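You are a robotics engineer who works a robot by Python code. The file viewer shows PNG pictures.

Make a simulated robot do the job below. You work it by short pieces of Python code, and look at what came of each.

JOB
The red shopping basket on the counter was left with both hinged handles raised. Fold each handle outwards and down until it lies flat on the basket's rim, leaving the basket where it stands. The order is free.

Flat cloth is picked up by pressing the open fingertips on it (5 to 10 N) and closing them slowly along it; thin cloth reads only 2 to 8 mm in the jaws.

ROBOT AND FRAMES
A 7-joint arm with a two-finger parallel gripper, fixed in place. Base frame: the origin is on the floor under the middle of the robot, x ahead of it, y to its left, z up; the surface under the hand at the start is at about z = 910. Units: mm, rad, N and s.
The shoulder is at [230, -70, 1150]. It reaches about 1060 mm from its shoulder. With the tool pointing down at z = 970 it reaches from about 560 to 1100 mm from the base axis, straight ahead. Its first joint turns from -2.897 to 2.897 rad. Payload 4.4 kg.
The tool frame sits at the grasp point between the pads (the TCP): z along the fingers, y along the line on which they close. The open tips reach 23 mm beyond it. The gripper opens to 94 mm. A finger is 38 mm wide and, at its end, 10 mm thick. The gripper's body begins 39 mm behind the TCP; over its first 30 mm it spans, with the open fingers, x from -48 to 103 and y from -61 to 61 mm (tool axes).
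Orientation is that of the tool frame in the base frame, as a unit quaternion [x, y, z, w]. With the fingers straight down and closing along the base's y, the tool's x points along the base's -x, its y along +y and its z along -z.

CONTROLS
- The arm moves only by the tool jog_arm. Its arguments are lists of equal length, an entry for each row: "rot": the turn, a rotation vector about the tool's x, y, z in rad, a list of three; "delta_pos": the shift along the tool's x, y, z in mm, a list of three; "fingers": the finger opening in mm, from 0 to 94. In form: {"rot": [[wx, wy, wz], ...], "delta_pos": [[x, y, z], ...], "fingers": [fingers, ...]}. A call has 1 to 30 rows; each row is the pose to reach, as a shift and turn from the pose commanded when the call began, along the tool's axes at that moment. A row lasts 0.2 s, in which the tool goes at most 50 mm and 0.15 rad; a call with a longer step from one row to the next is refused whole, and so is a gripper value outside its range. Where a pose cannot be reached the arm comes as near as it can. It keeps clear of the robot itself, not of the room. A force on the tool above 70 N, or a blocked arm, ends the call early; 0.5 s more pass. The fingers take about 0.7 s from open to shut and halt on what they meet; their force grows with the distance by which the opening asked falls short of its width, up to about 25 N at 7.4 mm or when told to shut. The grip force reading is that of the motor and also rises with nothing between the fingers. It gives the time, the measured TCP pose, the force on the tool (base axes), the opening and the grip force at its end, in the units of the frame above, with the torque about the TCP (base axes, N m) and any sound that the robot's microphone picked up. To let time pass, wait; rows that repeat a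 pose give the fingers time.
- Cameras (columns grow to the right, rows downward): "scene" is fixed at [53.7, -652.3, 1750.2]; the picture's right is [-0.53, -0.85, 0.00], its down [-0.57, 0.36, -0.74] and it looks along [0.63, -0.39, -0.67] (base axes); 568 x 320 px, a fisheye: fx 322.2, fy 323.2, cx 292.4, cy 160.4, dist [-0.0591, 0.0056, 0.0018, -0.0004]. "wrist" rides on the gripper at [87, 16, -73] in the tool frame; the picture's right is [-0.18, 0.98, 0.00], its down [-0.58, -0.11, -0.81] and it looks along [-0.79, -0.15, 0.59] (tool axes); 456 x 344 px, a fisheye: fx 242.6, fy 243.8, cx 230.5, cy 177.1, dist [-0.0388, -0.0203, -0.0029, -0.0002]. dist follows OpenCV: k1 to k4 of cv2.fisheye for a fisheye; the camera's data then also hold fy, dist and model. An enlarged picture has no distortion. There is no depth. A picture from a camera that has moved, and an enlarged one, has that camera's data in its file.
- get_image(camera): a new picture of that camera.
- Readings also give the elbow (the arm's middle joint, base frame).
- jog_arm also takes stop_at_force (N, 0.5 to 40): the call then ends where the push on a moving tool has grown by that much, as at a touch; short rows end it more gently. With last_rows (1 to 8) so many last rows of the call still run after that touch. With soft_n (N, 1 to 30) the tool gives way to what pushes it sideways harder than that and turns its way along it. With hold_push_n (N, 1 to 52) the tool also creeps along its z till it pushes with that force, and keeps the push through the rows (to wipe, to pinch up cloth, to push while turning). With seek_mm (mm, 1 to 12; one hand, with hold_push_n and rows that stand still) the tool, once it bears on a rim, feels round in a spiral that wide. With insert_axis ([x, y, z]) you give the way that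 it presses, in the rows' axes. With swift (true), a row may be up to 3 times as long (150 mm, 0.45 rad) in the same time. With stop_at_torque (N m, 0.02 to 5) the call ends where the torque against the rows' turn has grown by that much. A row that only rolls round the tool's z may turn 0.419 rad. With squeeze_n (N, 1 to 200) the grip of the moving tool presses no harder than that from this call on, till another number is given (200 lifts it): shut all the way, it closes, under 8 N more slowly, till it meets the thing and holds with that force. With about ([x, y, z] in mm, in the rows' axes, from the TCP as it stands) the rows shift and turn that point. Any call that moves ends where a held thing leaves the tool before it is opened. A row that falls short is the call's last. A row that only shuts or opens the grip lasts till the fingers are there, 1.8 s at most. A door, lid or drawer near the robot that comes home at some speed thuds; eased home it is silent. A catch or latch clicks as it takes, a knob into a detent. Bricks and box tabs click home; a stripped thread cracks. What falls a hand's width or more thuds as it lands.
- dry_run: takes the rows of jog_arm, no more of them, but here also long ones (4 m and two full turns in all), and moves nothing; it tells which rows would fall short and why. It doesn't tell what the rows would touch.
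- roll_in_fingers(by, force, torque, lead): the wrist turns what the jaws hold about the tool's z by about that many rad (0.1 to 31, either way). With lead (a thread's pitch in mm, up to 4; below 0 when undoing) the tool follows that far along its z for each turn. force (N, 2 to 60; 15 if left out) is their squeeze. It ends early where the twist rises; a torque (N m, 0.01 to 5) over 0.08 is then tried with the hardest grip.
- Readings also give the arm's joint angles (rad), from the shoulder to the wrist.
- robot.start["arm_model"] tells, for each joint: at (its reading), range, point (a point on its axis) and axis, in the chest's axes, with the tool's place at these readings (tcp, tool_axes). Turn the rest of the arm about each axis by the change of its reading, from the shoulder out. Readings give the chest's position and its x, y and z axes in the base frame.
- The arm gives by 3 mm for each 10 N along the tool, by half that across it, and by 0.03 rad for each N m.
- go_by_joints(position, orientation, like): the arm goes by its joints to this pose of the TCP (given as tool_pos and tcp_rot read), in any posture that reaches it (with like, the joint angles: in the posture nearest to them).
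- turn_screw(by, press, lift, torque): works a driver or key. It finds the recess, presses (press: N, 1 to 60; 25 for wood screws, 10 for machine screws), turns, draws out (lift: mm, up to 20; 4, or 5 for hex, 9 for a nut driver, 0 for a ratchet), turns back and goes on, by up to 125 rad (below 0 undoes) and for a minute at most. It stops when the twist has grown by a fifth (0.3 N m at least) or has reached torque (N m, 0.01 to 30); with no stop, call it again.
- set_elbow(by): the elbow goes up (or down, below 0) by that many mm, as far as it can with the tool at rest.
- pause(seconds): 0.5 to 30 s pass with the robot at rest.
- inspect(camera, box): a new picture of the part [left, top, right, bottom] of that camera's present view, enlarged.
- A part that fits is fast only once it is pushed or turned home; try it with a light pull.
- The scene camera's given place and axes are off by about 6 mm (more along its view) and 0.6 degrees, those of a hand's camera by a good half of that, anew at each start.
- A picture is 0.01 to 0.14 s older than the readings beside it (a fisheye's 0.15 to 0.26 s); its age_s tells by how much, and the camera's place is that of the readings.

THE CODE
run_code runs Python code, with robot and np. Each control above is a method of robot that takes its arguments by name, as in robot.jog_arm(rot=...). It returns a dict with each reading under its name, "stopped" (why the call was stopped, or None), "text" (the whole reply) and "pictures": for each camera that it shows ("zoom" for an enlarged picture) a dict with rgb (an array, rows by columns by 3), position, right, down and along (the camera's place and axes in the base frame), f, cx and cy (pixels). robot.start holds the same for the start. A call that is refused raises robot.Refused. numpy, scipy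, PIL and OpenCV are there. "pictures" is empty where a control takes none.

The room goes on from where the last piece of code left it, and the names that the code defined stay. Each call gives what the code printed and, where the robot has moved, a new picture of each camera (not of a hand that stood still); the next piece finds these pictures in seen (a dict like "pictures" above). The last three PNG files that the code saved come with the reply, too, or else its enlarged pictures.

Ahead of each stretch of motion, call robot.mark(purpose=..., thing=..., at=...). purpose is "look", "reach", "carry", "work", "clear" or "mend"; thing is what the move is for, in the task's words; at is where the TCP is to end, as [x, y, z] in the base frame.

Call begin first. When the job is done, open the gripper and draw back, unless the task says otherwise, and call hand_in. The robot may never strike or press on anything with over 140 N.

Request:
begin()

```text
The code runs in /workdir/runs/start0.
t: 0.0
tool_pos: [299.6, -530.9, 1512.7]
tcp_rot: [0.0, 1.0, 0.0, 0.001]
ft_force: [-0.2, -0.1, -0.3]
ft_torque: [-0.01, -0.02, -0.03]
width: 94.0
gripper_force: 0.0
joint angles: [1.374, 0.031, -0.054, 1.456, 0.002, 1.653, -1.426]
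elbow: [237.9, -126.9, 1614.9]
chest position: [230.9, -0.6, 1149.3]
chest axes: [[1.0, 0.0, -0.0008], [0.0, 1.0, 0.0008], [0.0008, -0.0008, 1.0]]
at 0 s; pictures: scene, wrist
```

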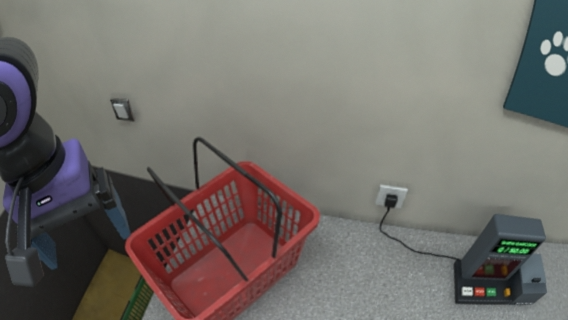

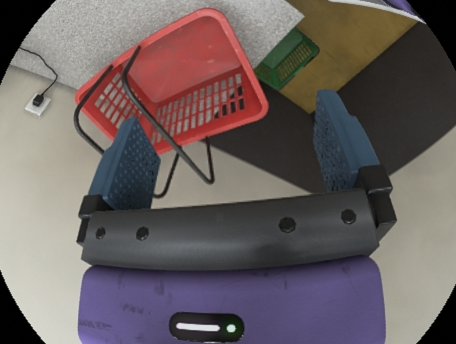

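```python
s=robot.start
for k,v in s.items():
    if k!='pictures': print(k,v)
for c,p in s['pictures'].items():
    print(c,{k:(v if k!='rgb' else v.shape) for k,v in p.items()})
r=robot.inspect(camera='scene',box=[110,120,340,320])
print({k:(v if k!='rgb' else v.shape) for k,v in r['pictures']['zoom'].items()})
z1=r['pictures']['zoom']
r=robot.inspect(camera='wrist',box=[60,0,290,210])
z2=r['pictures']['zoom']
print({k:(v if k!='rgb' else v.shape) for k,v in r['pictures']['zoom'].items()})
```

```text
stopped None
text t: 0.0
tool_pos: [299.6, -530.9, 1512.7]
tcp_rot: [0.0, 1.0, 0.0, 0.001]
ft_force: [-0.2, -0.1, -0.3]
ft_torque: [-0.01, -0.02, -0.03]
width: 94.0
gripper_force: 0.0
joint angles: [1.374, 0.031, -0.054, 1.456, 0.002, 1.653, -1.426]
elbow: [237.9, -126.9, 1614.9]
chest position: [230.9, -0.6, 1149.3]
chest axes: [[1.0, 0.0, -0.0008], [0.0, 1.0, 0.0008], [0.0008, -0.0008, 1.0]]
t 0.0
tool_pos [299.6, -530.9, 1512.7]
tcp_rot [0.0, 1.0, 0.0, 0.001]
ft_force [-0.2, -0.1, -0.3]
ft_torque [-0.01, -0.02, -0.03]
width 94.0
gripper_force 0.0
joint angles [1.374, 0.031, -0.054, 1.456, 0.002, 1.653, -1.426]
elbow [237.9, -126.9, 1614.9]
chest position [230.9, -0.6, 1149.3]
chest axes [[1.0, 0.0, -0.0008], [0.0, 1.0, 0.0008], [0.0008, -0.0008, 1.0]]
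arm_model {'at': [1.37288, 0.03229, -0.05393, 1.45578, 0.00192, 1.65352, -1.42646], 'range': [[-2.86234, 2.86234], [-1.46608, 2.05949], [-2.56563, 2.56563], [0.03491, 2.56563], [-2.86234, 2.86234], [-2.00713, 2.00713], [-3.00197, 3.00197]], 'point': [[-0.8, -69.2, -159.5], [-1.0, -69.1, 0.5], [-0.2, -73.4, 140.4], [7.6, -124.9, 465.4], [26.1, -251.9, 518.2], [66.4, -529.3, 541.7], [66.4, -529.3, 471.7]], 'axis': [[0.0008, -0.0008, -1.0], [0.9805, 0.1967, 0.0007], [0.0055, -0.0308, 0.9995], [0.9896, 0.1436, -0.001], [0.1432, -0.9862, 0.0836], [0.9896, 0.1438, 0.0008], [0.001, -0.0008, -1.0]], 'slides': [False, False, False, False, False, False, False], 'tcp': [66.5, -529.4, 364.7], 'tool_axes': [[-1.0, 0.0, -0.001], [0.0, 1.0, -0.0008], [0.001, -0.0008, -1.0]]}
scene {'position': array([  53.7, -652.3, 1750.2]), 'right': array([-0.5317, -0.847 ,  0.    ]), 'down': array([-0.5715,  0.3588, -0.738 ]), 'along': array([ 0.6251, -0.3924, -0.6748]), 'f': 322.2, 'cx': 292.4, 'cy': 160.4, 'fy': 323.2, 'dist': array([-0.0591,  0.0056,  0.0018, -0.0004]), 'model': 'fisheye', 'age_s': 0.179, 'rgb': (320, 568, 3)}
wrist {'position': array([ 210.9, -514.7, 1586.2]), 'right': array([ 1.851e-01,  9.827e-01, -3.000e-04]), 'down': array([ 0.5825, -0.1094,  0.8055]), 'along': array([ 0.7915, -0.1493, -0.5927]), 'f': 242.6, 'cx': 230.5, 'cy': 177.1, 'fy': 243.8, 'dist': array([-0.0388, -0.0203, -0.0029, -0.0002]), 'model': 'fisheye', 'age_s': 0.174, 'rgb': (344, 456, 3)}
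{'position': array([  53.7, -652.3, 1750.2]), 'right': array([-0.5317, -0.847 ,  0.    ]), 'down': array([-0.5715,  0.3588, -0.738 ]), 'along': array([ 0.6251, -0.3924, -0.6748]), 'f': 626.6, 'cx': 464.2, 'cy': 126.6, 'age_s': 0.179, 'rgb': (568, 568, 3)}
{'position': array([ 210.9, -514.7, 1586.2]), 'right': array([ 1.851e-01,  9.827e-01, -3.000e-04]), 'down': array([ 0.5825, -0.1094,  0.8055]), 'along': array([ 0.7915, -0.1493, -0.5927]), 'f': 268.7, 'cx': 368.6, 'cy': 395.4, 'age_s': 0.174, 'rgb': (456, 456, 3)}
at 0 s; pictures: 002_zoom.png, 003_zoom.png
```

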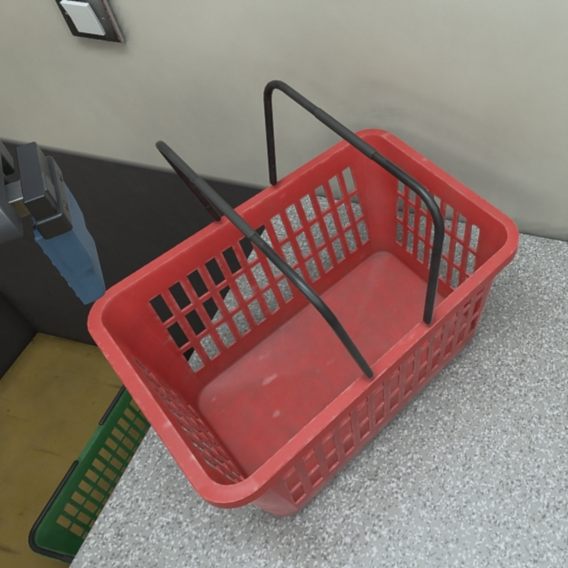

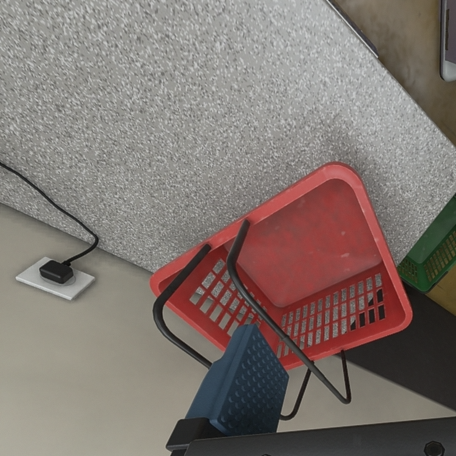

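```python
from PIL import Image, ImageDraw
import cv2
def zoom(cam,box,name,scale=2):
    r=robot.inspect(camera=cam,box=box); z=r['pictures']['zoom']
    im=Image.fromarray(z['rgb']); im=im.resize((im.width*scale,im.height*scale),Image.LANCZOS); im.save(name)
    print(name,{k:(v if k!='rgb' else v.shape) for k,v in z.items()})
    return z
zs=zoom('scene',[120,130,325,320],'zs.png')
zw=zoom('wrist',[68,3,275,205],'zw.png')
```

```text
zs.png {'position': array([  53.7, -652.3, 1750.2]), 'right': array([-0.5317, -0.847 ,  0.    ]), 'down': array([-0.5715,  0.3588, -0.738 ]), 'along': array([ 0.6251, -0.3924, -0.6748]), 'f': 710.7, 'cx': 487.8, 'cy': 96.5, 'age_s': 0.179, 'rgb': (568, 568, 3)}
zw.png {'position': array([ 210.9, -514.7, 1586.2]), 'right': array([ 1.851e-01,  9.827e-01, -3.000e-04]), 'down': array([ 0.5825, -0.1094,  0.8055]), 'along': array([ 0.7915, -0.1493, -0.5927]), 'f': 315.5, 'cx': 381.3, 'cy': 408.9, 'age_s': 0.174, 'rgb': (456, 456, 3)}
at 0 s; pictures: zs.png, zw.png
```

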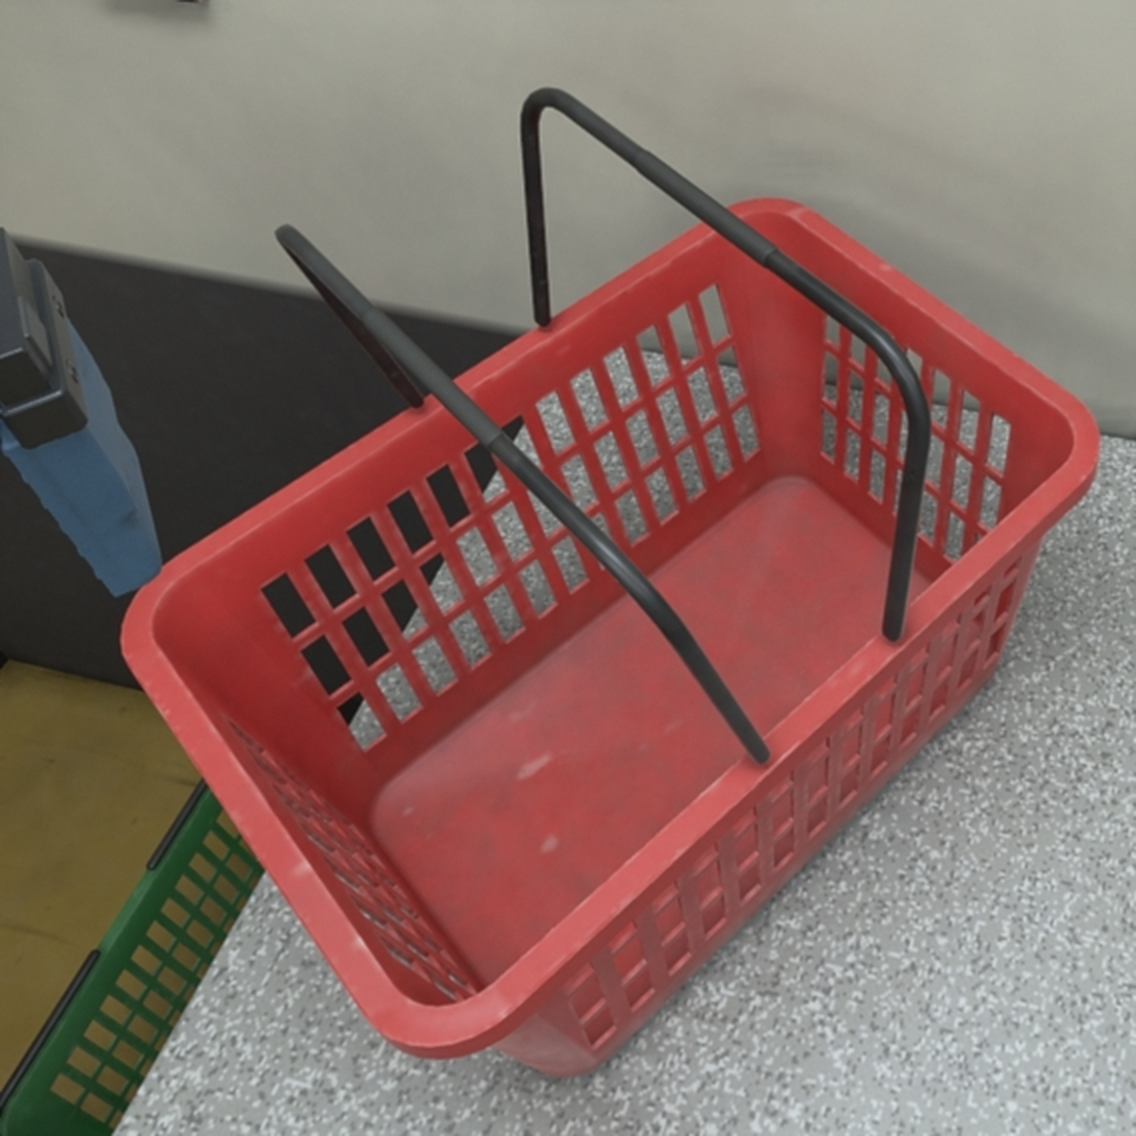

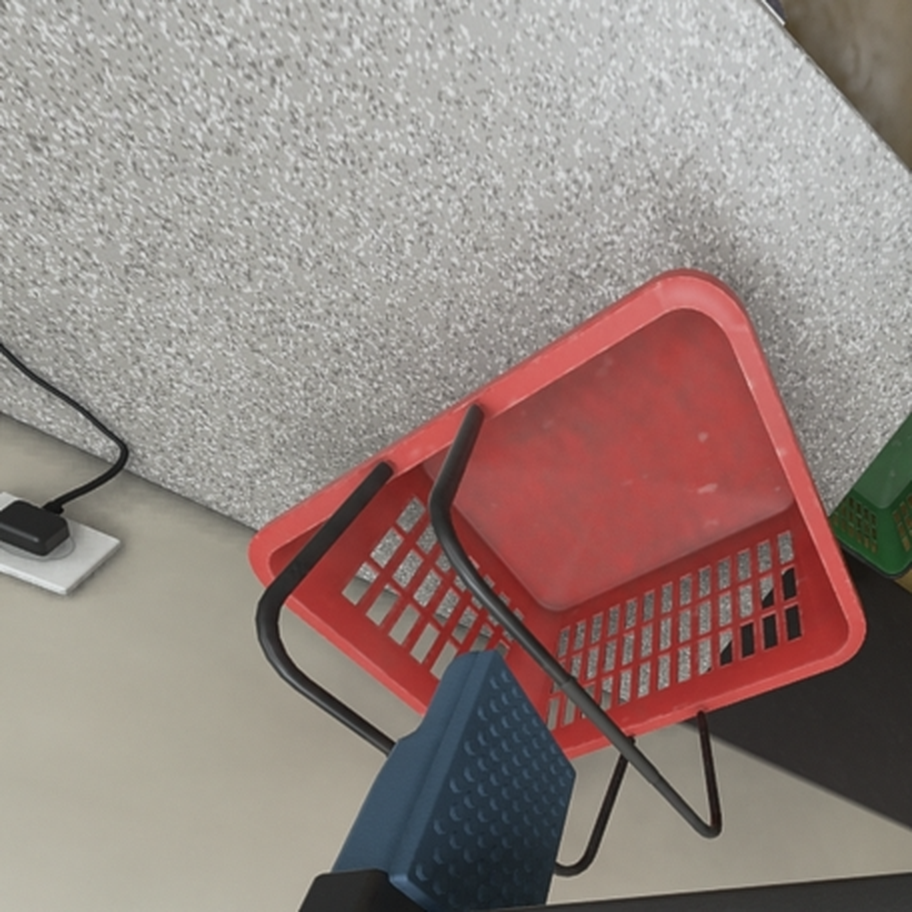

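```python
def ray(c,u,v,sc=2):
    u=(u+0.5)/sc-0.5; v=(v+0.5)/sc-0.5
    if 'dist' in c:
        K=np.array([[c['f'],0,c['cx']],[0,c['fy'],c['cy']],[0,0,1]])
        x,y=cv2.fisheye.undistortPoints(np.array([[[u,v]]],float),K,np.array(c['dist']))[0,0]
    else:
        x=(u-c['cx'])/c['f']; y=(v-c['cy'])/c['f']
    d=x*c['right']+y*c['down']+c['along']; return np.array(c['position']),d/np.linalg.norm(d)
def proj(c,P,sc=2):
    P=np.atleast_2d(P)-c['position']
    X=np.stack([P@c['right'],P@c['down'],P@c['along']],1)
    if 'dist' in c:
        r=np.hypot(X[:,0],X[:,1]); th=np.arctan2(r,X[:,2]); k=c['dist']
        td=th*(1+k[0]*th**2+k[1]*th**4+k[2]*th**6+k[3]*th**8)
        uv=np.stack([c['f']*td*X[:,0]/r+c['cx'],c['fy']*td*X[:,1]/r+c['cy']],1)
    else:
        uv=np.stack([c['f']*X[:,0]/X[:,2]+c['cx'],c['f']*X[:,1]/X[:,2]+c['cy']],1)
    return (uv+0.5)*sc-0.5
def tri(*rs):
    A=np.zeros((3,3));b=np.zeros(3)
    for o,d in rs:
        M=np.eye(3)-np.outer(d,d);A+=M;b+=M@o
    p=np.linalg.solve(A,b)
    return p,[np.linalg.norm(np.cross(p-o,d)) for o,d in rs]
def onz(r,z): o,d=r; return o+d*(z-o[2])/d[2]
np.set_printoptions(precision=2,suppress=True)
pts={'An':((761,757),(477,411)),'Af':((417,402),(702,714)),'Bn':((893,635),(386,468)),'Bf':((543,320),(629,740)),
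'spot1':((533,767),(708,488)),'spot2':((549,843),(703,437)),'hole_tl':((261,589),(801,638)),'hole_bl':((364,752),(791,531)),'Atopfar':((287,236),(711,832)),'Btopfar':((543,97),(573,869))}
for k,(a,b) in pts.items():
    print(k,tri(ray(zs,*a),ray(zw,*b)))
```

```text
An (array([ 347.1 , -725.64, 1146.35]), [np.float64(5.607223322639686), np.float64(5.607223322639853)])
Af (array([ 639.6 , -657.24, 1132.84]), [np.float64(4.138125779865519), np.float64(4.138125779865234)])
Bn (array([ 367.12, -803.89, 1147.27]), [np.float64(5.550900671397665), np.float64(5.550900671397706)])
Bf (array([ 649.03, -735.39, 1145.69]), [np.float64(4.066105415272849), np.float64(4.0661054152728076)])
spot1 (array([ 527.69, -635.46,  916.28]), [np.float64(6.222429282489004), np.float64(6.222429282488914)])
spot2 (array([ 477.51, -627.66,  919.19]), [np.float64(6.450026612205009), np.float64(6.450026612205066)])
hole_tl (array([ 600.75, -551.38, 1088.04]), [np.float64(3.809312276369137), np.float64(3.8093122763691474)])
hole_bl (array([ 577.17, -554.97,  938.88]), [np.float64(5.476834772157864), np.float64(5.476834772157716)])
Atopfar (array([ 617.88, -633.85, 1292.72]), [np.float64(2.6754449742835797), np.float64(2.675444974283417)])
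Btopfar (array([ 650.88, -768.09, 1293.86]), [np.float64(3.760181623540584), np.float64(3.7601816235408028)])
at 0 s; pictures: none, as the robot has not moved
```

```python
from scipy.optimize import least_squares
from scipy.spatial.transform import Rotation as Rot
from scipy.ndimage import map_coordinates, gaussian_filter
z_a=zoom('scene',[120,200,230,320],'za.png')
z_b=zoom('scene',[220,150,330,270],'zb.png')
z_c=zoom('wrist',[140,100,250,205],'zc.png')
```

```text
za.png {'position': array([  53.7, -652.3, 1750.2]), 'right': array([-0.53, -0.85,  0.  ]), 'down': array([-0.57,  0.36, -0.74]), 'along': array([ 0.63, -0.39, -0.67]), 'f': 1116.2, 'cx': 777.5, 'cy': -139.8, 'age_s': 0.179, 'rgb': (568, 568, 3)}
zb.png {'position': array([  53.7, -652.3, 1750.2]), 'right': array([-0.53, -0.85,  0.  ]), 'down': array([-0.57,  0.36, -0.74]), 'along': array([ 0.63, -0.39, -0.67]), 'f': 1433.3, 'cx': 368.3, 'cy': 47.2, 'age_s': 0.179, 'rgb': (568, 568, 3)}
zc.png {'position': array([ 210.9, -514.7, 1586.2]), 'right': array([ 0.19,  0.98, -0.  ]), 'down': array([ 0.58, -0.11,  0.81]), 'along': array([ 0.79, -0.15, -0.59]), 'f': 921.1, 'cx': 378.6, 'cy': 332.3, 'age_s': 0.174, 'rgb': (456, 456, 3)}
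at 0 s; pictures: za.png, zb.png, zc.png
```

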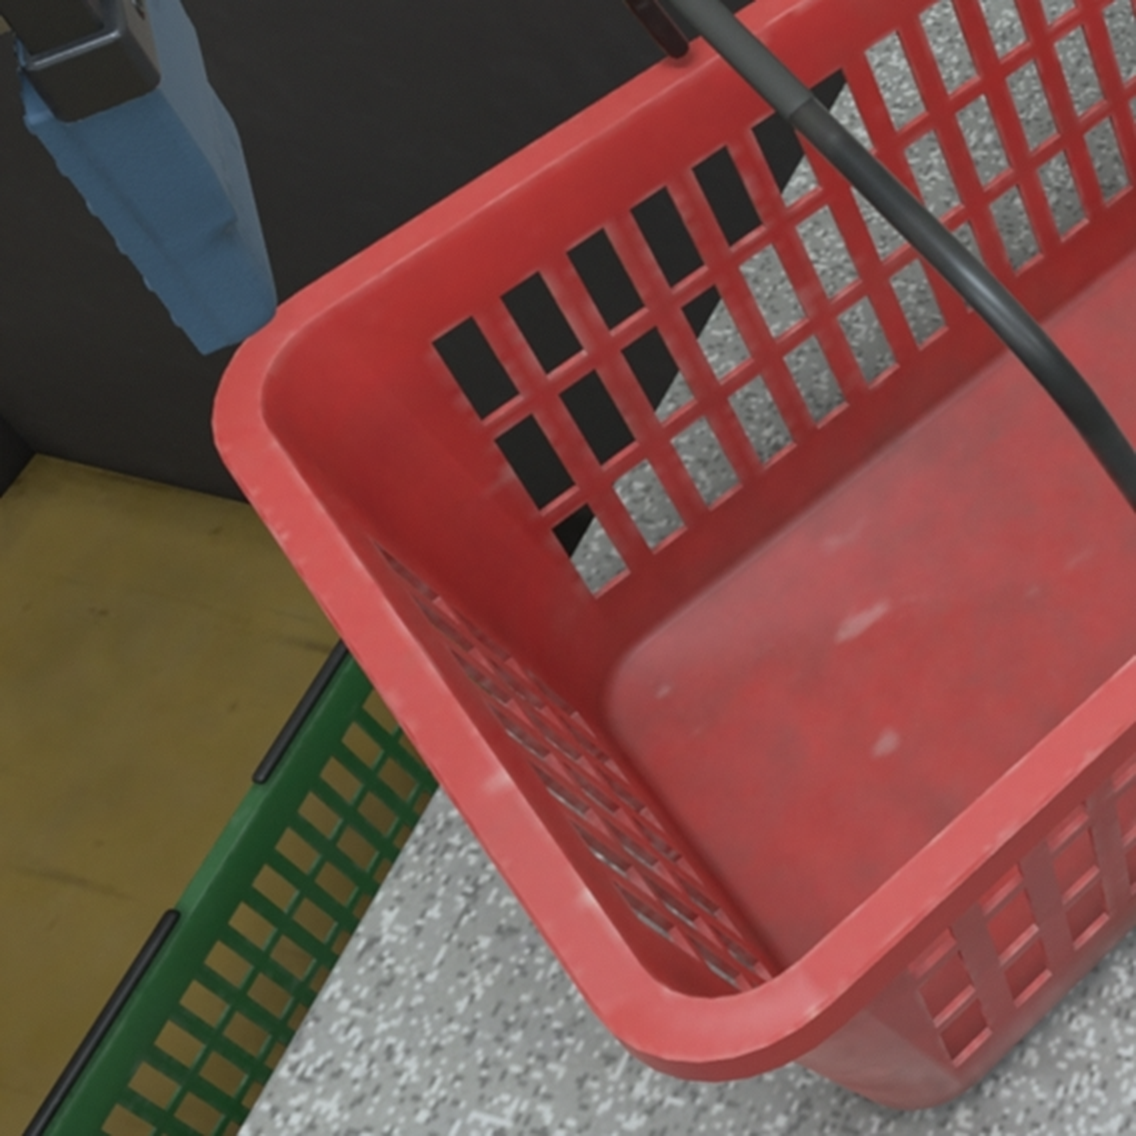

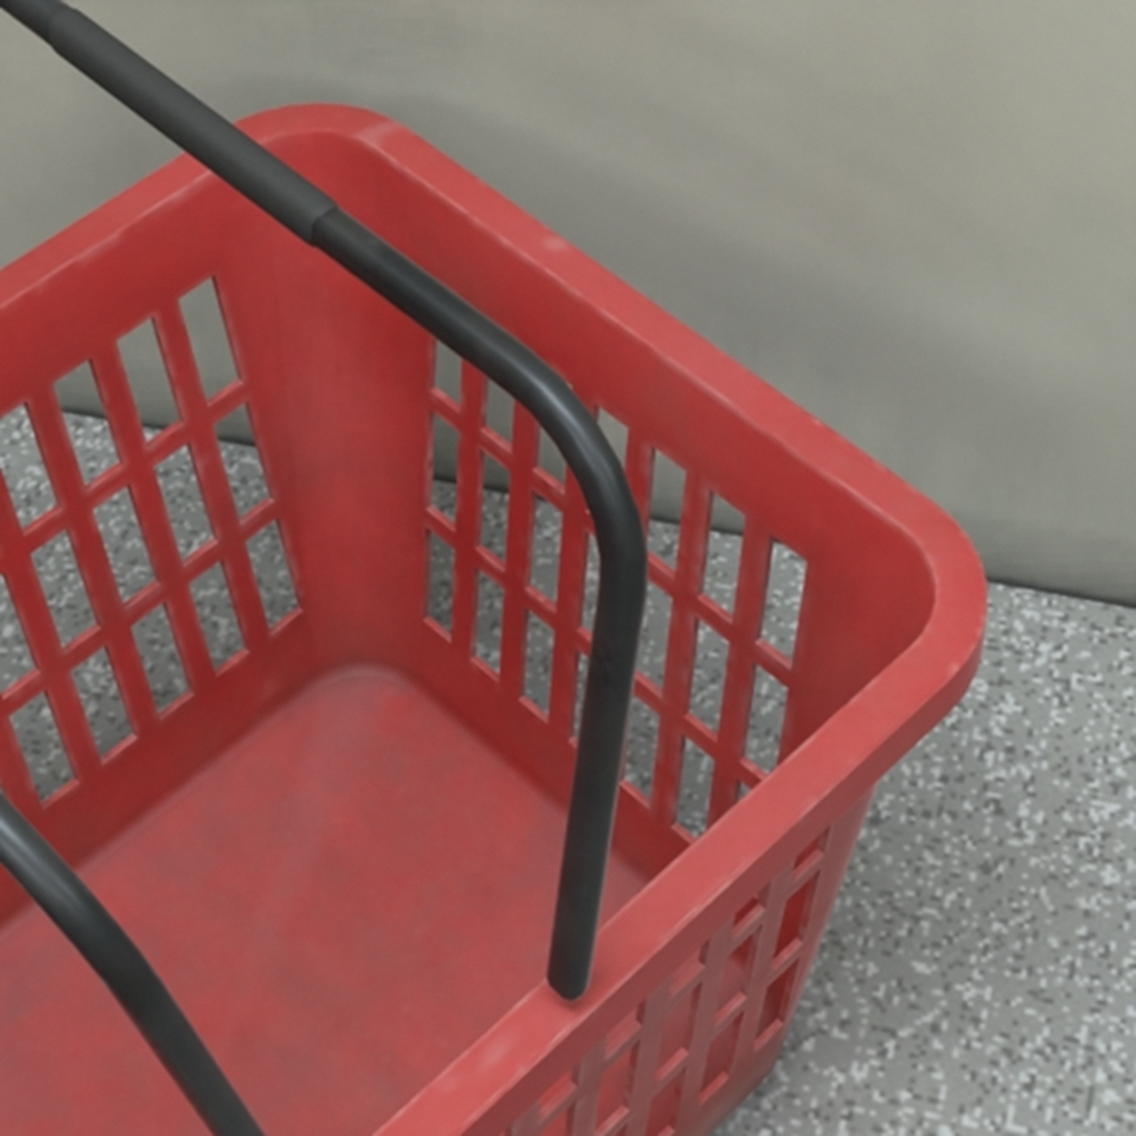

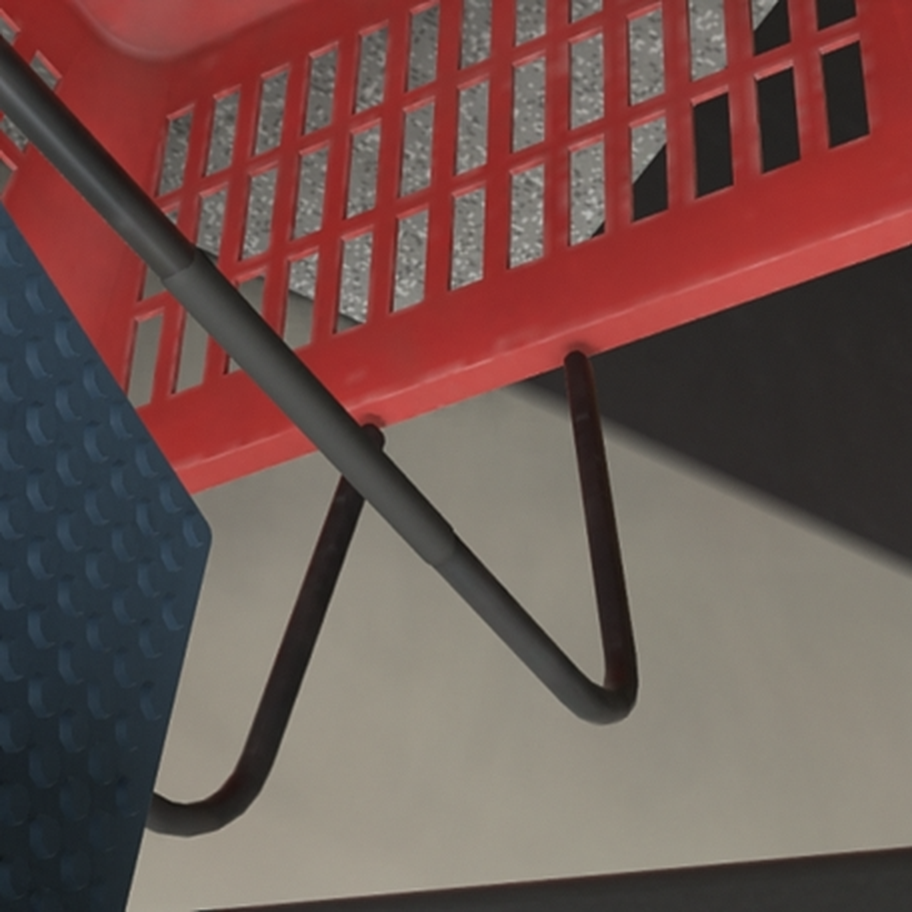

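```python
names=['cx','cy','yaw','zr','L','W','Rc','fw','a','w','hz','H','rc','thA','thB','s']
p0=dict(cx=500,cy=-730,yaw=0.23,zr=1138,L=215,W=153,Rc=40,fw=17,a=41,w=145,hz=6,H=160,rc=30,thA=0.17,thB=0.2,s=55)
def frame(p):
    ex=np.array([np.cos(p['yaw']),np.sin(p['yaw']),0]);ey=np.array([-ex[1],ex[0],0]);return np.array([p['cx'],p['cy'],p['zr']]),ex,ey,np.array([0,0,1.])
def W_(p,loc):
    o,ex,ey,ez=frame(p);return o+np.atleast_2d(loc)@np.array([ex,ey,ez])
def rrect(W,L,R,z=0):
    P=[]
    for i,(sx,sy) in enumerate([(1,1),(-1,1),(-1,-1),(1,-1)]):
        for t in np.linspace(0,np.pi/2,9)+i*np.pi/2: P.append([sx*(W-R)+R*np.cos(t),sy*(L-R)+R*np.sin(t),z])
    P.append(P[0]);return np.array(P)
def hloc(p,sg,x,h,th=None):
    if th is None: th=p['thA'] if sg>0 else p['thB']
    x=np.atleast_1d(x);h=np.atleast_1d(h)
    return np.stack([x,sg*(p['a']+h*np.sin(th)),p['hz']+h*np.cos(th)],1)
def hcurve(p,sg,th=None):
    w,H,rc=p['w'],p['H'],p['rc'];t=np.linspace(0,np.pi/2,9)
    x=np.r_[w,w-rc+rc*np.cos(t),-w+rc-rc*np.sin(t),-w];h=np.r_[0,H-rc+rc*np.sin(t),H-rc+rc*np.cos(t),0]
    return hloc(p,sg,x,h,th)
def feat(p,n):
    if n=='out':return W_(p,rrect(p['W'],p['L'],p['Rc']))
    if n=='in':return W_(p,rrect(p['W']-p['fw'],p['L']-p['fw'],p['Rc']-p['fw']))
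    sg=1 if n[0]=='A' else -1
    if len(n)==1:return W_(p,hcurve(p,sg))
    sx=1 if n[-1]=='f' else -1
    if len(n)==2:return W_(p,hloc(p,sg,sx*p['w'],0))
    return W_(p,hloc(p,sg,sx*p['s'],p['H']))
def adj(c,d):
    c=dict(c);B=np.array([c['right'],c['down'],c['along']]).T
    c['position']=c['position']+B@d[:3];B=B@Rot.from_rotvec(d[3:]).as_matrix()
    c['right'],c['down'],c['along']=B.T;return c
def cdist(uv,q):
    q=np.atleast_2d(q).astype(float);a=uv[:-1];d=uv[1:]-a;l2=(d**2).sum(1)+1e-9
    t=np.clip(((q[:,None]-a)*d).sum(2)/l2,0,1);e=q[:,None]-(a+t[...,None]*d);D=np.linalg.norm(e,axis=2);i=D.argmin(1);k=np.arange(len(q))
    return D[k,i]*np.sign(d[i,0]*e[k,i,1]-d[i,1]*e[k,i,0])
obs=[('s',zs,'An',(761,755)),('s',zs,'Af',(416,400)),('s',zs,'Bn',(893,633)),('s',zs,'Bf',(543,319)),
('s',zs,'Asf',(368,315)),('s',zs,'Asn',(493,439)),('s',zs,'Bsf',(643,161)),('s',zs,'Bsn',(769,257)),
('s',z_b,'Bn',(569,980)),('s',z_b,'Bsn',(323,224)),('s',z_b,'Bsf',(60,26)),('s',z_a,'Af',(677,45)),('s',z_a,'Asn',(802,109)),
('s',zs,'B',[(537,250),(531,150),(533,108),(550,97),(600,129),(820,294),(870,332),(905,375),(919,425),(908,520),(900,580)]),
('s',zs,'A',[(286,236),(330,277),(550,495),(600,545),(650,600),(700,668),(735,718),(390,370)]),
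('s',z_a,'out',[(400,230),(500,165),(600,101),(213,420),(248,502),(343,640),(437,782),(560,966)]),
('s',z_a,'in',[(263,405),(340,530),(500,758),(620,930),(710,997),(900,868),(1100,688),(450,235),(600,134)]),
('s',z_b,'out',[(60,232),(160,168),(320,103),(500,194),(700,335),(900,478),(984,580)]),
('s',z_b,'in',[(320,132),(500,234),(700,378),(934,590),(800,748),(660,876),(450,1067)]),
('w',zw,'An',(476,413)),('w',zw,'Bn',(385,470)),('w',z_c,'Af',(576,362)),('w',z_c,'Bf',(372,436)),('w',z_c,'Asn',(184,268)),('w',z_c,'Asf',(441,548)),
('w',z_c,'A',[(590,460),(608,580),(621,680),(603,708),(520,631),(100,180),(30,105)]),
('w',z_c,'B',[(330,545),(280,690),(245,785),(190,818)]),
('w',zw,'A',[(460,452),(440,505),(452,549),(490,601)]),('w',zw,'B',[(330,533),(285,583),(267,620),(283,668),(330,706),(380,742)]),
('w',z_c,'out',[(250,473),(480,393),(700,318),(880,257)]),
('w',zw,'out',[(300,504),(450,410),(600,314),(683,269),(770,370),(828,520),(865,625),(780,686),(249,552),(340,652),(410,708)]),
('w',zw,'in',[(560,378),(640,328),(690,309),(750,385),(800,522),(270,562)]),
]
free=[[('s',z_a,(432,345)),('w',z_c,(870,136))],[('s',z_a,(596,599)),('w',zw,(791,531))],[('s',z_b,(214,276)),('w',z_c,(129,410))]]
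floor=[[('s',z_a,(862,622)),('w',zw,(708,488))],[('s',z_a,(886,743)),('w',zw,(703,437))]]
def fit(obs,p0,names,free=free,floor=floor,sig=1.5):
    n=len(names)
    def res(x):
        p=dict(p0);p.update(zip(names,x[:n]));D={'s':x[n:n+6],'w':x[n+6:n+12]};R=[]
        for k,c,f,q in obs:
            uv=proj(adj(c,D[k]),feat(p,f))
            R+=list((uv[0]-q)/sig) if len(uv)==1 else list(cdist(uv,q)/sig)
        for grp in free+floor:
            P,_=tri(*[ray(adj(c,D[k]),*q) for k,c,q in grp])
            for k,c,q in grp:R+=list((proj(adj(c,D[k]),P)[0]-q)/2)
            if any(grp is g for g in floor):R.append((P[2]-914)/6)
        R+=list(D['s']/[4,4,7,.007,.007,.007])+list(D['w']/[2.2,2.2,4,.004,.004,.004])+[(p['hz']-6)/2]
        return np.array(R)
    o=least_squares(res,np.r_[[p0[k] for k in names],np.zeros(12)],x_scale='jac',loss='soft_l1')
    sd=np.sqrt(np.diag(np.linalg.pinv(o.jac.T@o.jac)))
    p=dict(p0);p.update(zip(names,o.x[:n]))
    print(' '.join(f'{k}={p[k]:.3f}±{s:.3f}' for k,s in zip(names,sd)));print('cam',np.round(o.x[n:]*np.tile([1,1,1,57.3,57.3,57.3],2),2),'rms',np.sqrt((o.fun**2).mean()),'max',np.abs(o.fun).max())
    return p,{'s':o.x[n:n+6],'w':o.x[n+6:]}
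p,D=fit(obs,p0,names)
def dens(P,n=8): return np.concatenate([np.linspace(a,b,n,endpoint=False) for a,b in zip(P[:-1],P[1:])]+[P[-1:]])
def overlay(c,d,p,name,sc=2,extra=[]):
    im=Image.fromarray(c['rgb']);im=im.resize((im.width*sc,im.height*sc),Image.LANCZOS);dr=ImageDraw.Draw(im)
    for f,col in [('out','cyan'),('in','cyan'),('A','yellow'),('B','lime')]:
        dr.line([tuple(x) for x in proj(adj(c,d),dens(feat(p,f)),sc)],fill=col)
    for P in extra: dr.line([tuple(x) for x in proj(adj(c,d),dens(P),sc)],fill='magenta')
    im.save(name)
overlay(zs,D['s'],p,'o1.png');overlay(zw,D['w'],p,'o2.png')
```

```text
cx=493.562±4.107 cy=-727.250±3.108 yaw=0.247±0.004 zr=1138.847±3.526 L=214.543±1.770 W=149.893±1.271 Rc=42.970±0.724 fw=14.255±0.279 a=40.437±0.375 w=143.770±1.227 hz=9.080±0.493 H=165.460±1.438 rc=37.125±1.118 thA=0.177±0.003 thB=0.173±0.005 s=46.647±0.481
cam [-1.8   3.94 -9.53 -0.26  0.28  0.19 -0.89  0.74  1.39 -0.03  0.11 -0.11] rms 1.0064126472965889 max 5.106814787546111
at 0 s; pictures: o1.png, o2.png
```

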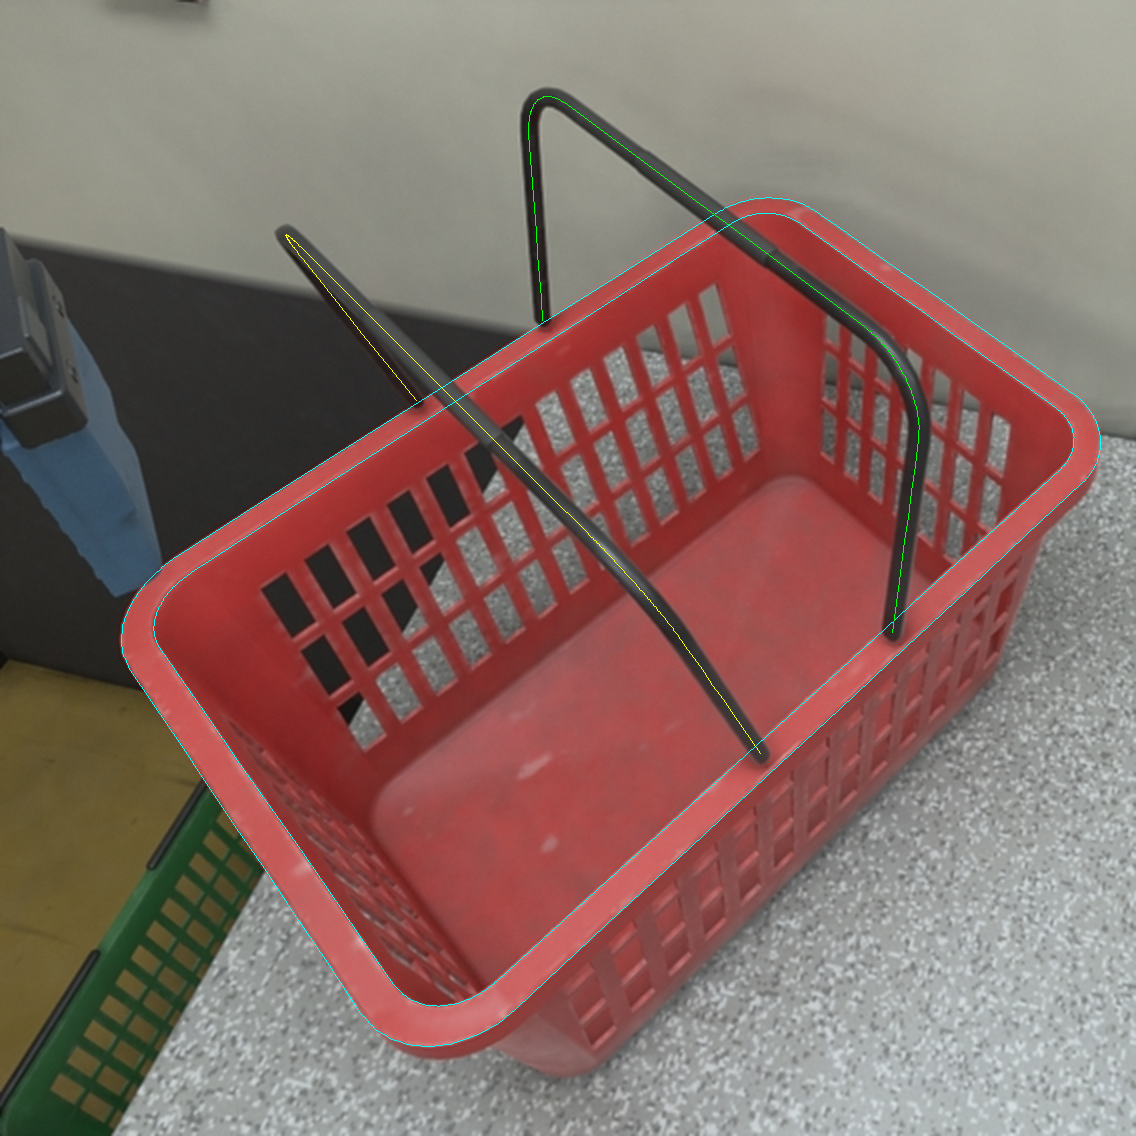

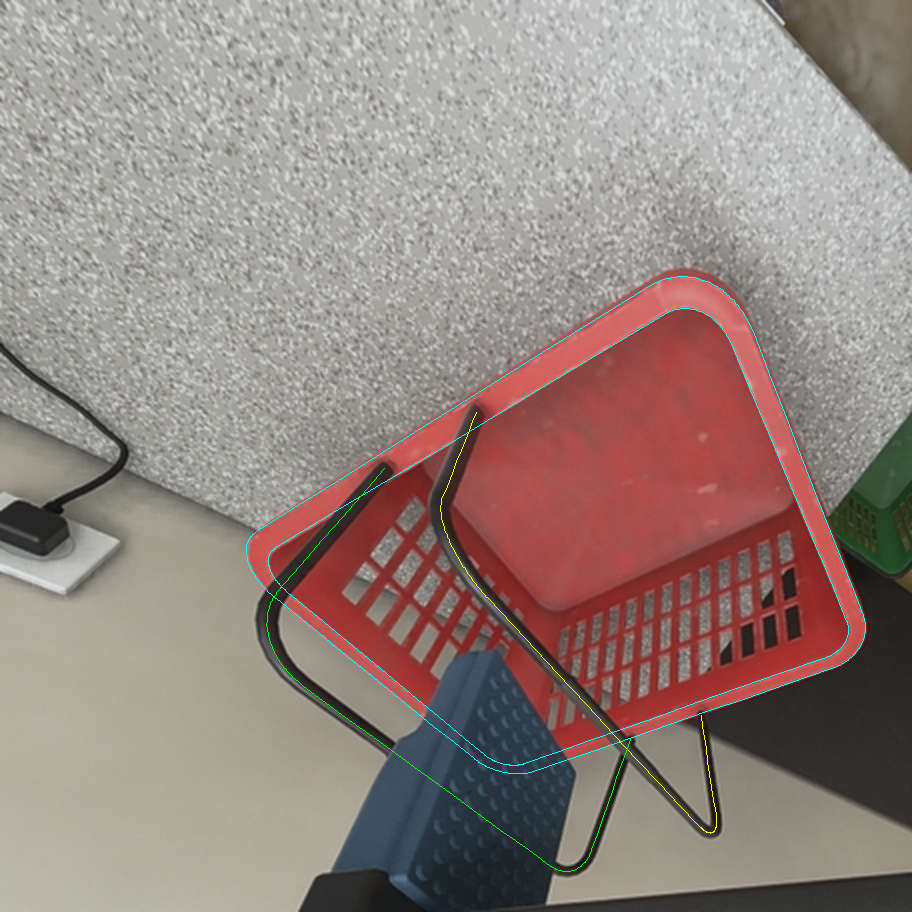

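```python
obs=[o for o in obs if not (o[1] is zw and o[2]=='out')]+[('w',zw,'out',[(780,686),(340,652),(410,708)])]
p,D=fit(obs,p,names)
print('wall',onz(ray(adj(z_b,D['s']),1130,606),910),onz(ray(adj(z_b,D['s']),65,410),910))
def toolR(p,t):
    o,ex,ey,ez=frame(p);z=-(np.cos(t)*ez+np.sin(t)*ey);x=-ex;return np.array([x,np.cross(z,x),z]).T
def bar(p,sg,th=None): return W_(p,hloc(p,sg,0.,p['H'],th))[0]
def pose(p,sg,th,t,dz=11,dy=0):
    R=toolR(p,t);return bar(p,sg,th)-dz*R[:,2]+dy*R[:,1],R
cmd=[np.array(s['tool_pos']),Rot.from_quat(s['tcp_rot']).as_matrix()]
def rows(poses,f,base=None):
    P0,R0=base or cmd
    f=list(f) if np.ndim(f) else [f]*len(poses)
    return dict(rot=[Rot.from_matrix(R0.T@R).as_rotvec().tolist() for P,R in poses],delta_pos=[(R0.T@(P-P0)).tolist() for P,R in poses],fingers=[float(x) for x in f])
rad=np.radians
key=[pose(p,1,None,rad(10),80),pose(p,1,None,rad(10)),pose(p,1,rad(45),rad(25)),pose(p,1,rad(81),rad(40)),pose(p,1,rad(90),rad(40),11,22),
 pose(p,-1,None,rad(40),80),pose(p,-1,None,rad(40)),pose(p,-1,rad(45),rad(40)),pose(p,-1,rad(70),rad(40)),pose(p,-1,rad(81),rad(40)),pose(p,-1,rad(90),rad(40),11,-22)]
for k in key:print(k[0])
print(robot.dry_run(**rows(key,50))['text'])
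```

```text
cx=493.797±4.120 cy=-726.878±3.188 yaw=0.246±0.004 zr=1139.637±3.555 L=213.991±1.795 W=149.496±1.292 Rc=42.820±0.754 fw=13.961±0.325 a=40.399±0.373 w=143.697±1.238 hz=8.775±0.506 H=165.008±1.453 rc=36.763±1.125 thA=0.177±0.003 thB=0.174±0.005 s=46.676±0.484
cam [-1.93  4.25 -8.57 -0.24  0.25  0.23 -0.92  0.79  1.25 -0.07  0.15 -0.07] rms 0.8834179286745039 max 3.321943728104022
wall [  510.45 -1109.78   910.  ] [ 806.09 -819.85  910.  ]
[ 473.48 -646.1  1389.64]
[ 476.41 -657.72 1321.68]
[ 454.36 -570.03 1275.06]
[ 442.48 -522.79 1182.65]
[ 437.87 -504.47 1142.7 ]
[ 498.09 -743.96 1372.2 ]
[ 508.91 -786.97 1319.34]
[ 530.38 -872.36 1273.52]
[ 539.74 -909.58 1213.27]
[ 541.67 -917.26 1182.65]
[ 546.27 -935.57 1170.98]
every row is in reach
at 0 s; pictures: scene, wrist
```

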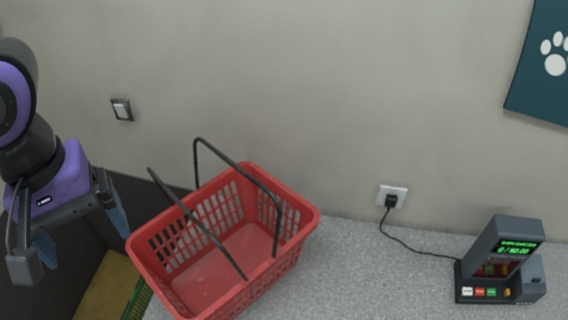

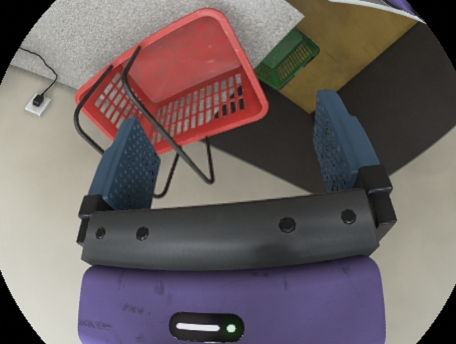

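```python
from scipy.spatial.transform import Slerp
def ease(n):
    u=np.arange(1,n+1)/n;return 0.5-0.5*np.cos(np.pi*u)
def bez(C,u):
    C=[np.array(c,float) for c in C]
    while len(C)>1:C=[a+(b-a)*u for a,b in zip(C[:-1],C[1:])]
    return C[0]
def path(via,end,n):
    sl=Slerp([0,1],Rot.from_matrix([cmd[1],end[1]]))
    return [(bez([cmd[0]]+via+[end[0]],u),sl(u).as_matrix()) for u in ease(n)]
def go(poses,f,**kw):
    global last
    r=last=robot.jog_arm(**rows(poses,f),**kw)
    M=[np.array(r['tool_pos']),Rot.from_quat(r['tcp_rot']).as_matrix()]
    print(r['text']);print('err',M[0]-poses[-1][0],np.round(Rot.from_matrix(poses[-1][1].T@M[1]).as_rotvec()*1000,1),'stopped',r['stopped'])
    cmd[:]=M if r['stopped'] else poses[-1]
    return r
pre=pose(p,1,None,rad(10),70)
robot.mark(purpose='reach',thing='near handle of the red shopping basket',at=pose(p,1,None,rad(10))[0].tolist())
ps=path([pose(p,1,None,rad(10),130)[0]],pre,10)
r=go(ps,[94,85,76,67,58,50,50,50,50,50])
w1=robot.get_image(camera='wrist')['pictures']['wrist']
overlay(w1,D['w'],p,'o1.png',3)
```

```text
t: 3.1
tool_pos: [473.0, -646.2, 1382.5]
tcp_rot: [-0.121, 0.989, -0.083, 0.01]
ft_force: [-0.6, -0.1, -0.1]
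ft_torque: [-0.02, -0.01, -0.07]
width: 49.9
gripper_force: 0.1
joint angles: [1.197, 0.304, 0.042, 1.428, -0.042, 1.244, -1.393]
elbow: [296.4, -235.4, 1581.7]
joints allow a turn about the tool's z of: [5.236, -1.745]
chest position: [231.0, -0.8, 1149.3]
chest axes: [[1.0, 0.0, -0.001], [0.0, 1.0, 0.001], [0.001, -0.001, 1.0]]
err [-0.91  1.58  2.71] [-7.1  0.8  2.8] stopped None
at 3 s; pictures: scene, wrist, o1.png
```

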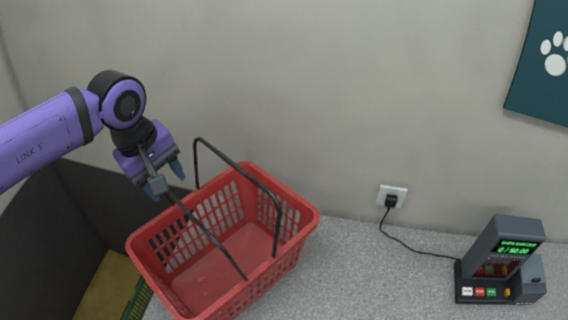

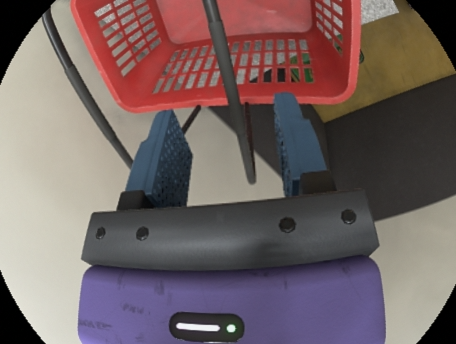

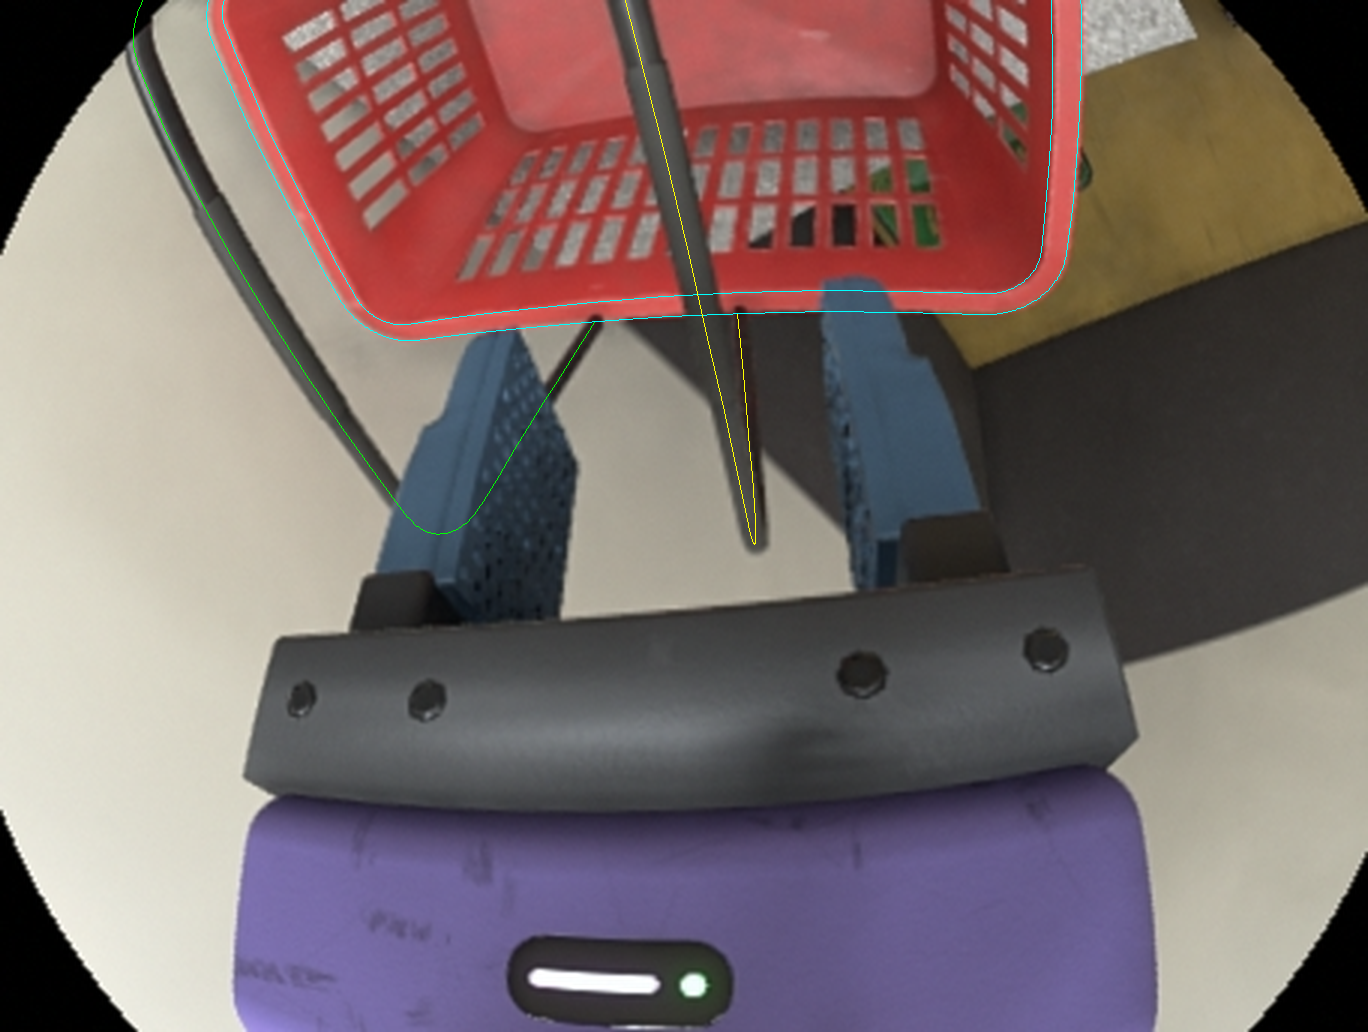

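```python
r=robot.get_image(camera='wrist');print(r['text']);print({k:v for k,v in r['pictures']['wrist'].items() if k!='rgb'})
print({k:v for k,v in last['pictures']['wrist'].items() if k!='rgb'})
z_d=zoom('wrist',[160,0,370,190],'zd.png')
z_e=zoom('wrist',[50,30,210,180],'ze.png')
z_f=zoom('scene',[125,130,215,230],'zf.png')
```

```text
taken
{'position': array([ 379.3, -639.9, 1451.9]), 'right': array([-0.05,  0.99, -0.16]), 'down': array([0.56, 0.17, 0.81]), 'along': array([ 0.83, -0.05, -0.56]), 'f': 242.6, 'cx': 230.5, 'cy': 177.1, 'fy': 243.8, 'dist': array([-0.04, -0.02, -0.  , -0.  ]), 'model': 'fisheye', 'age_s': 0.164}
Traceback (most recent call last):
  File "code8", line 2, in <module>
    print({k:v for k,v in last['pictures']['wrist'].items() if k!='rgb'})
                          ~~~~~~~~~~~~~~~~^^^^^^^^^
KeyError: 'wrist'
at 3 s; pictures: none, as the robot has not moved
```

```python
print(w1['position'])
z_d=zoom('wrist',[160,0,370,190],'zd.png')
z_e=zoom('wrist',[50,30,210,180],'ze.png')
z_f=zoom('scene',[125,130,215,230],'zf.png')
```

```text
[ 379.3 -639.9 1451.9]
zd.png {'position': array([ 379.3, -639.9, 1451.9]), 'right': array([-0.05,  0.99, -0.16]), 'down': array([0.56, 0.17, 0.81]), 'along': array([ 0.83, -0.05, -0.56]), 'f': 343.8, 'cx': 134.1, 'cy': 420.4, 'age_s': 0.164, 'rgb': (456, 456, 3)}
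ze.png {'position': array([ 379.3, -639.9, 1451.9]), 'right': array([-0.05,  0.99, -0.16]), 'down': array([0.56, 0.17, 0.81]), 'along': array([ 0.83, -0.05, -0.56]), 'f': 380.4, 'cx': 488.1, 'cy': 422.9, 'age_s': 0.164, 'rgb': (456, 456, 3)}
zf.png {'position': array([  53.7, -652.3, 1750.2]), 'right': array([-0.53, -0.85,  0.  ]), 'down': array([-0.57,  0.36, -0.74]), 'along': array([ 0.63, -0.39, -0.67]), 'f': 1609.3, 'cx': 961.4, 'cy': 170.2, 'age_s': 0.169, 'rgb': (568, 568, 3)}
at 3 s; pictures: zd.png, ze.png, zf.png
```

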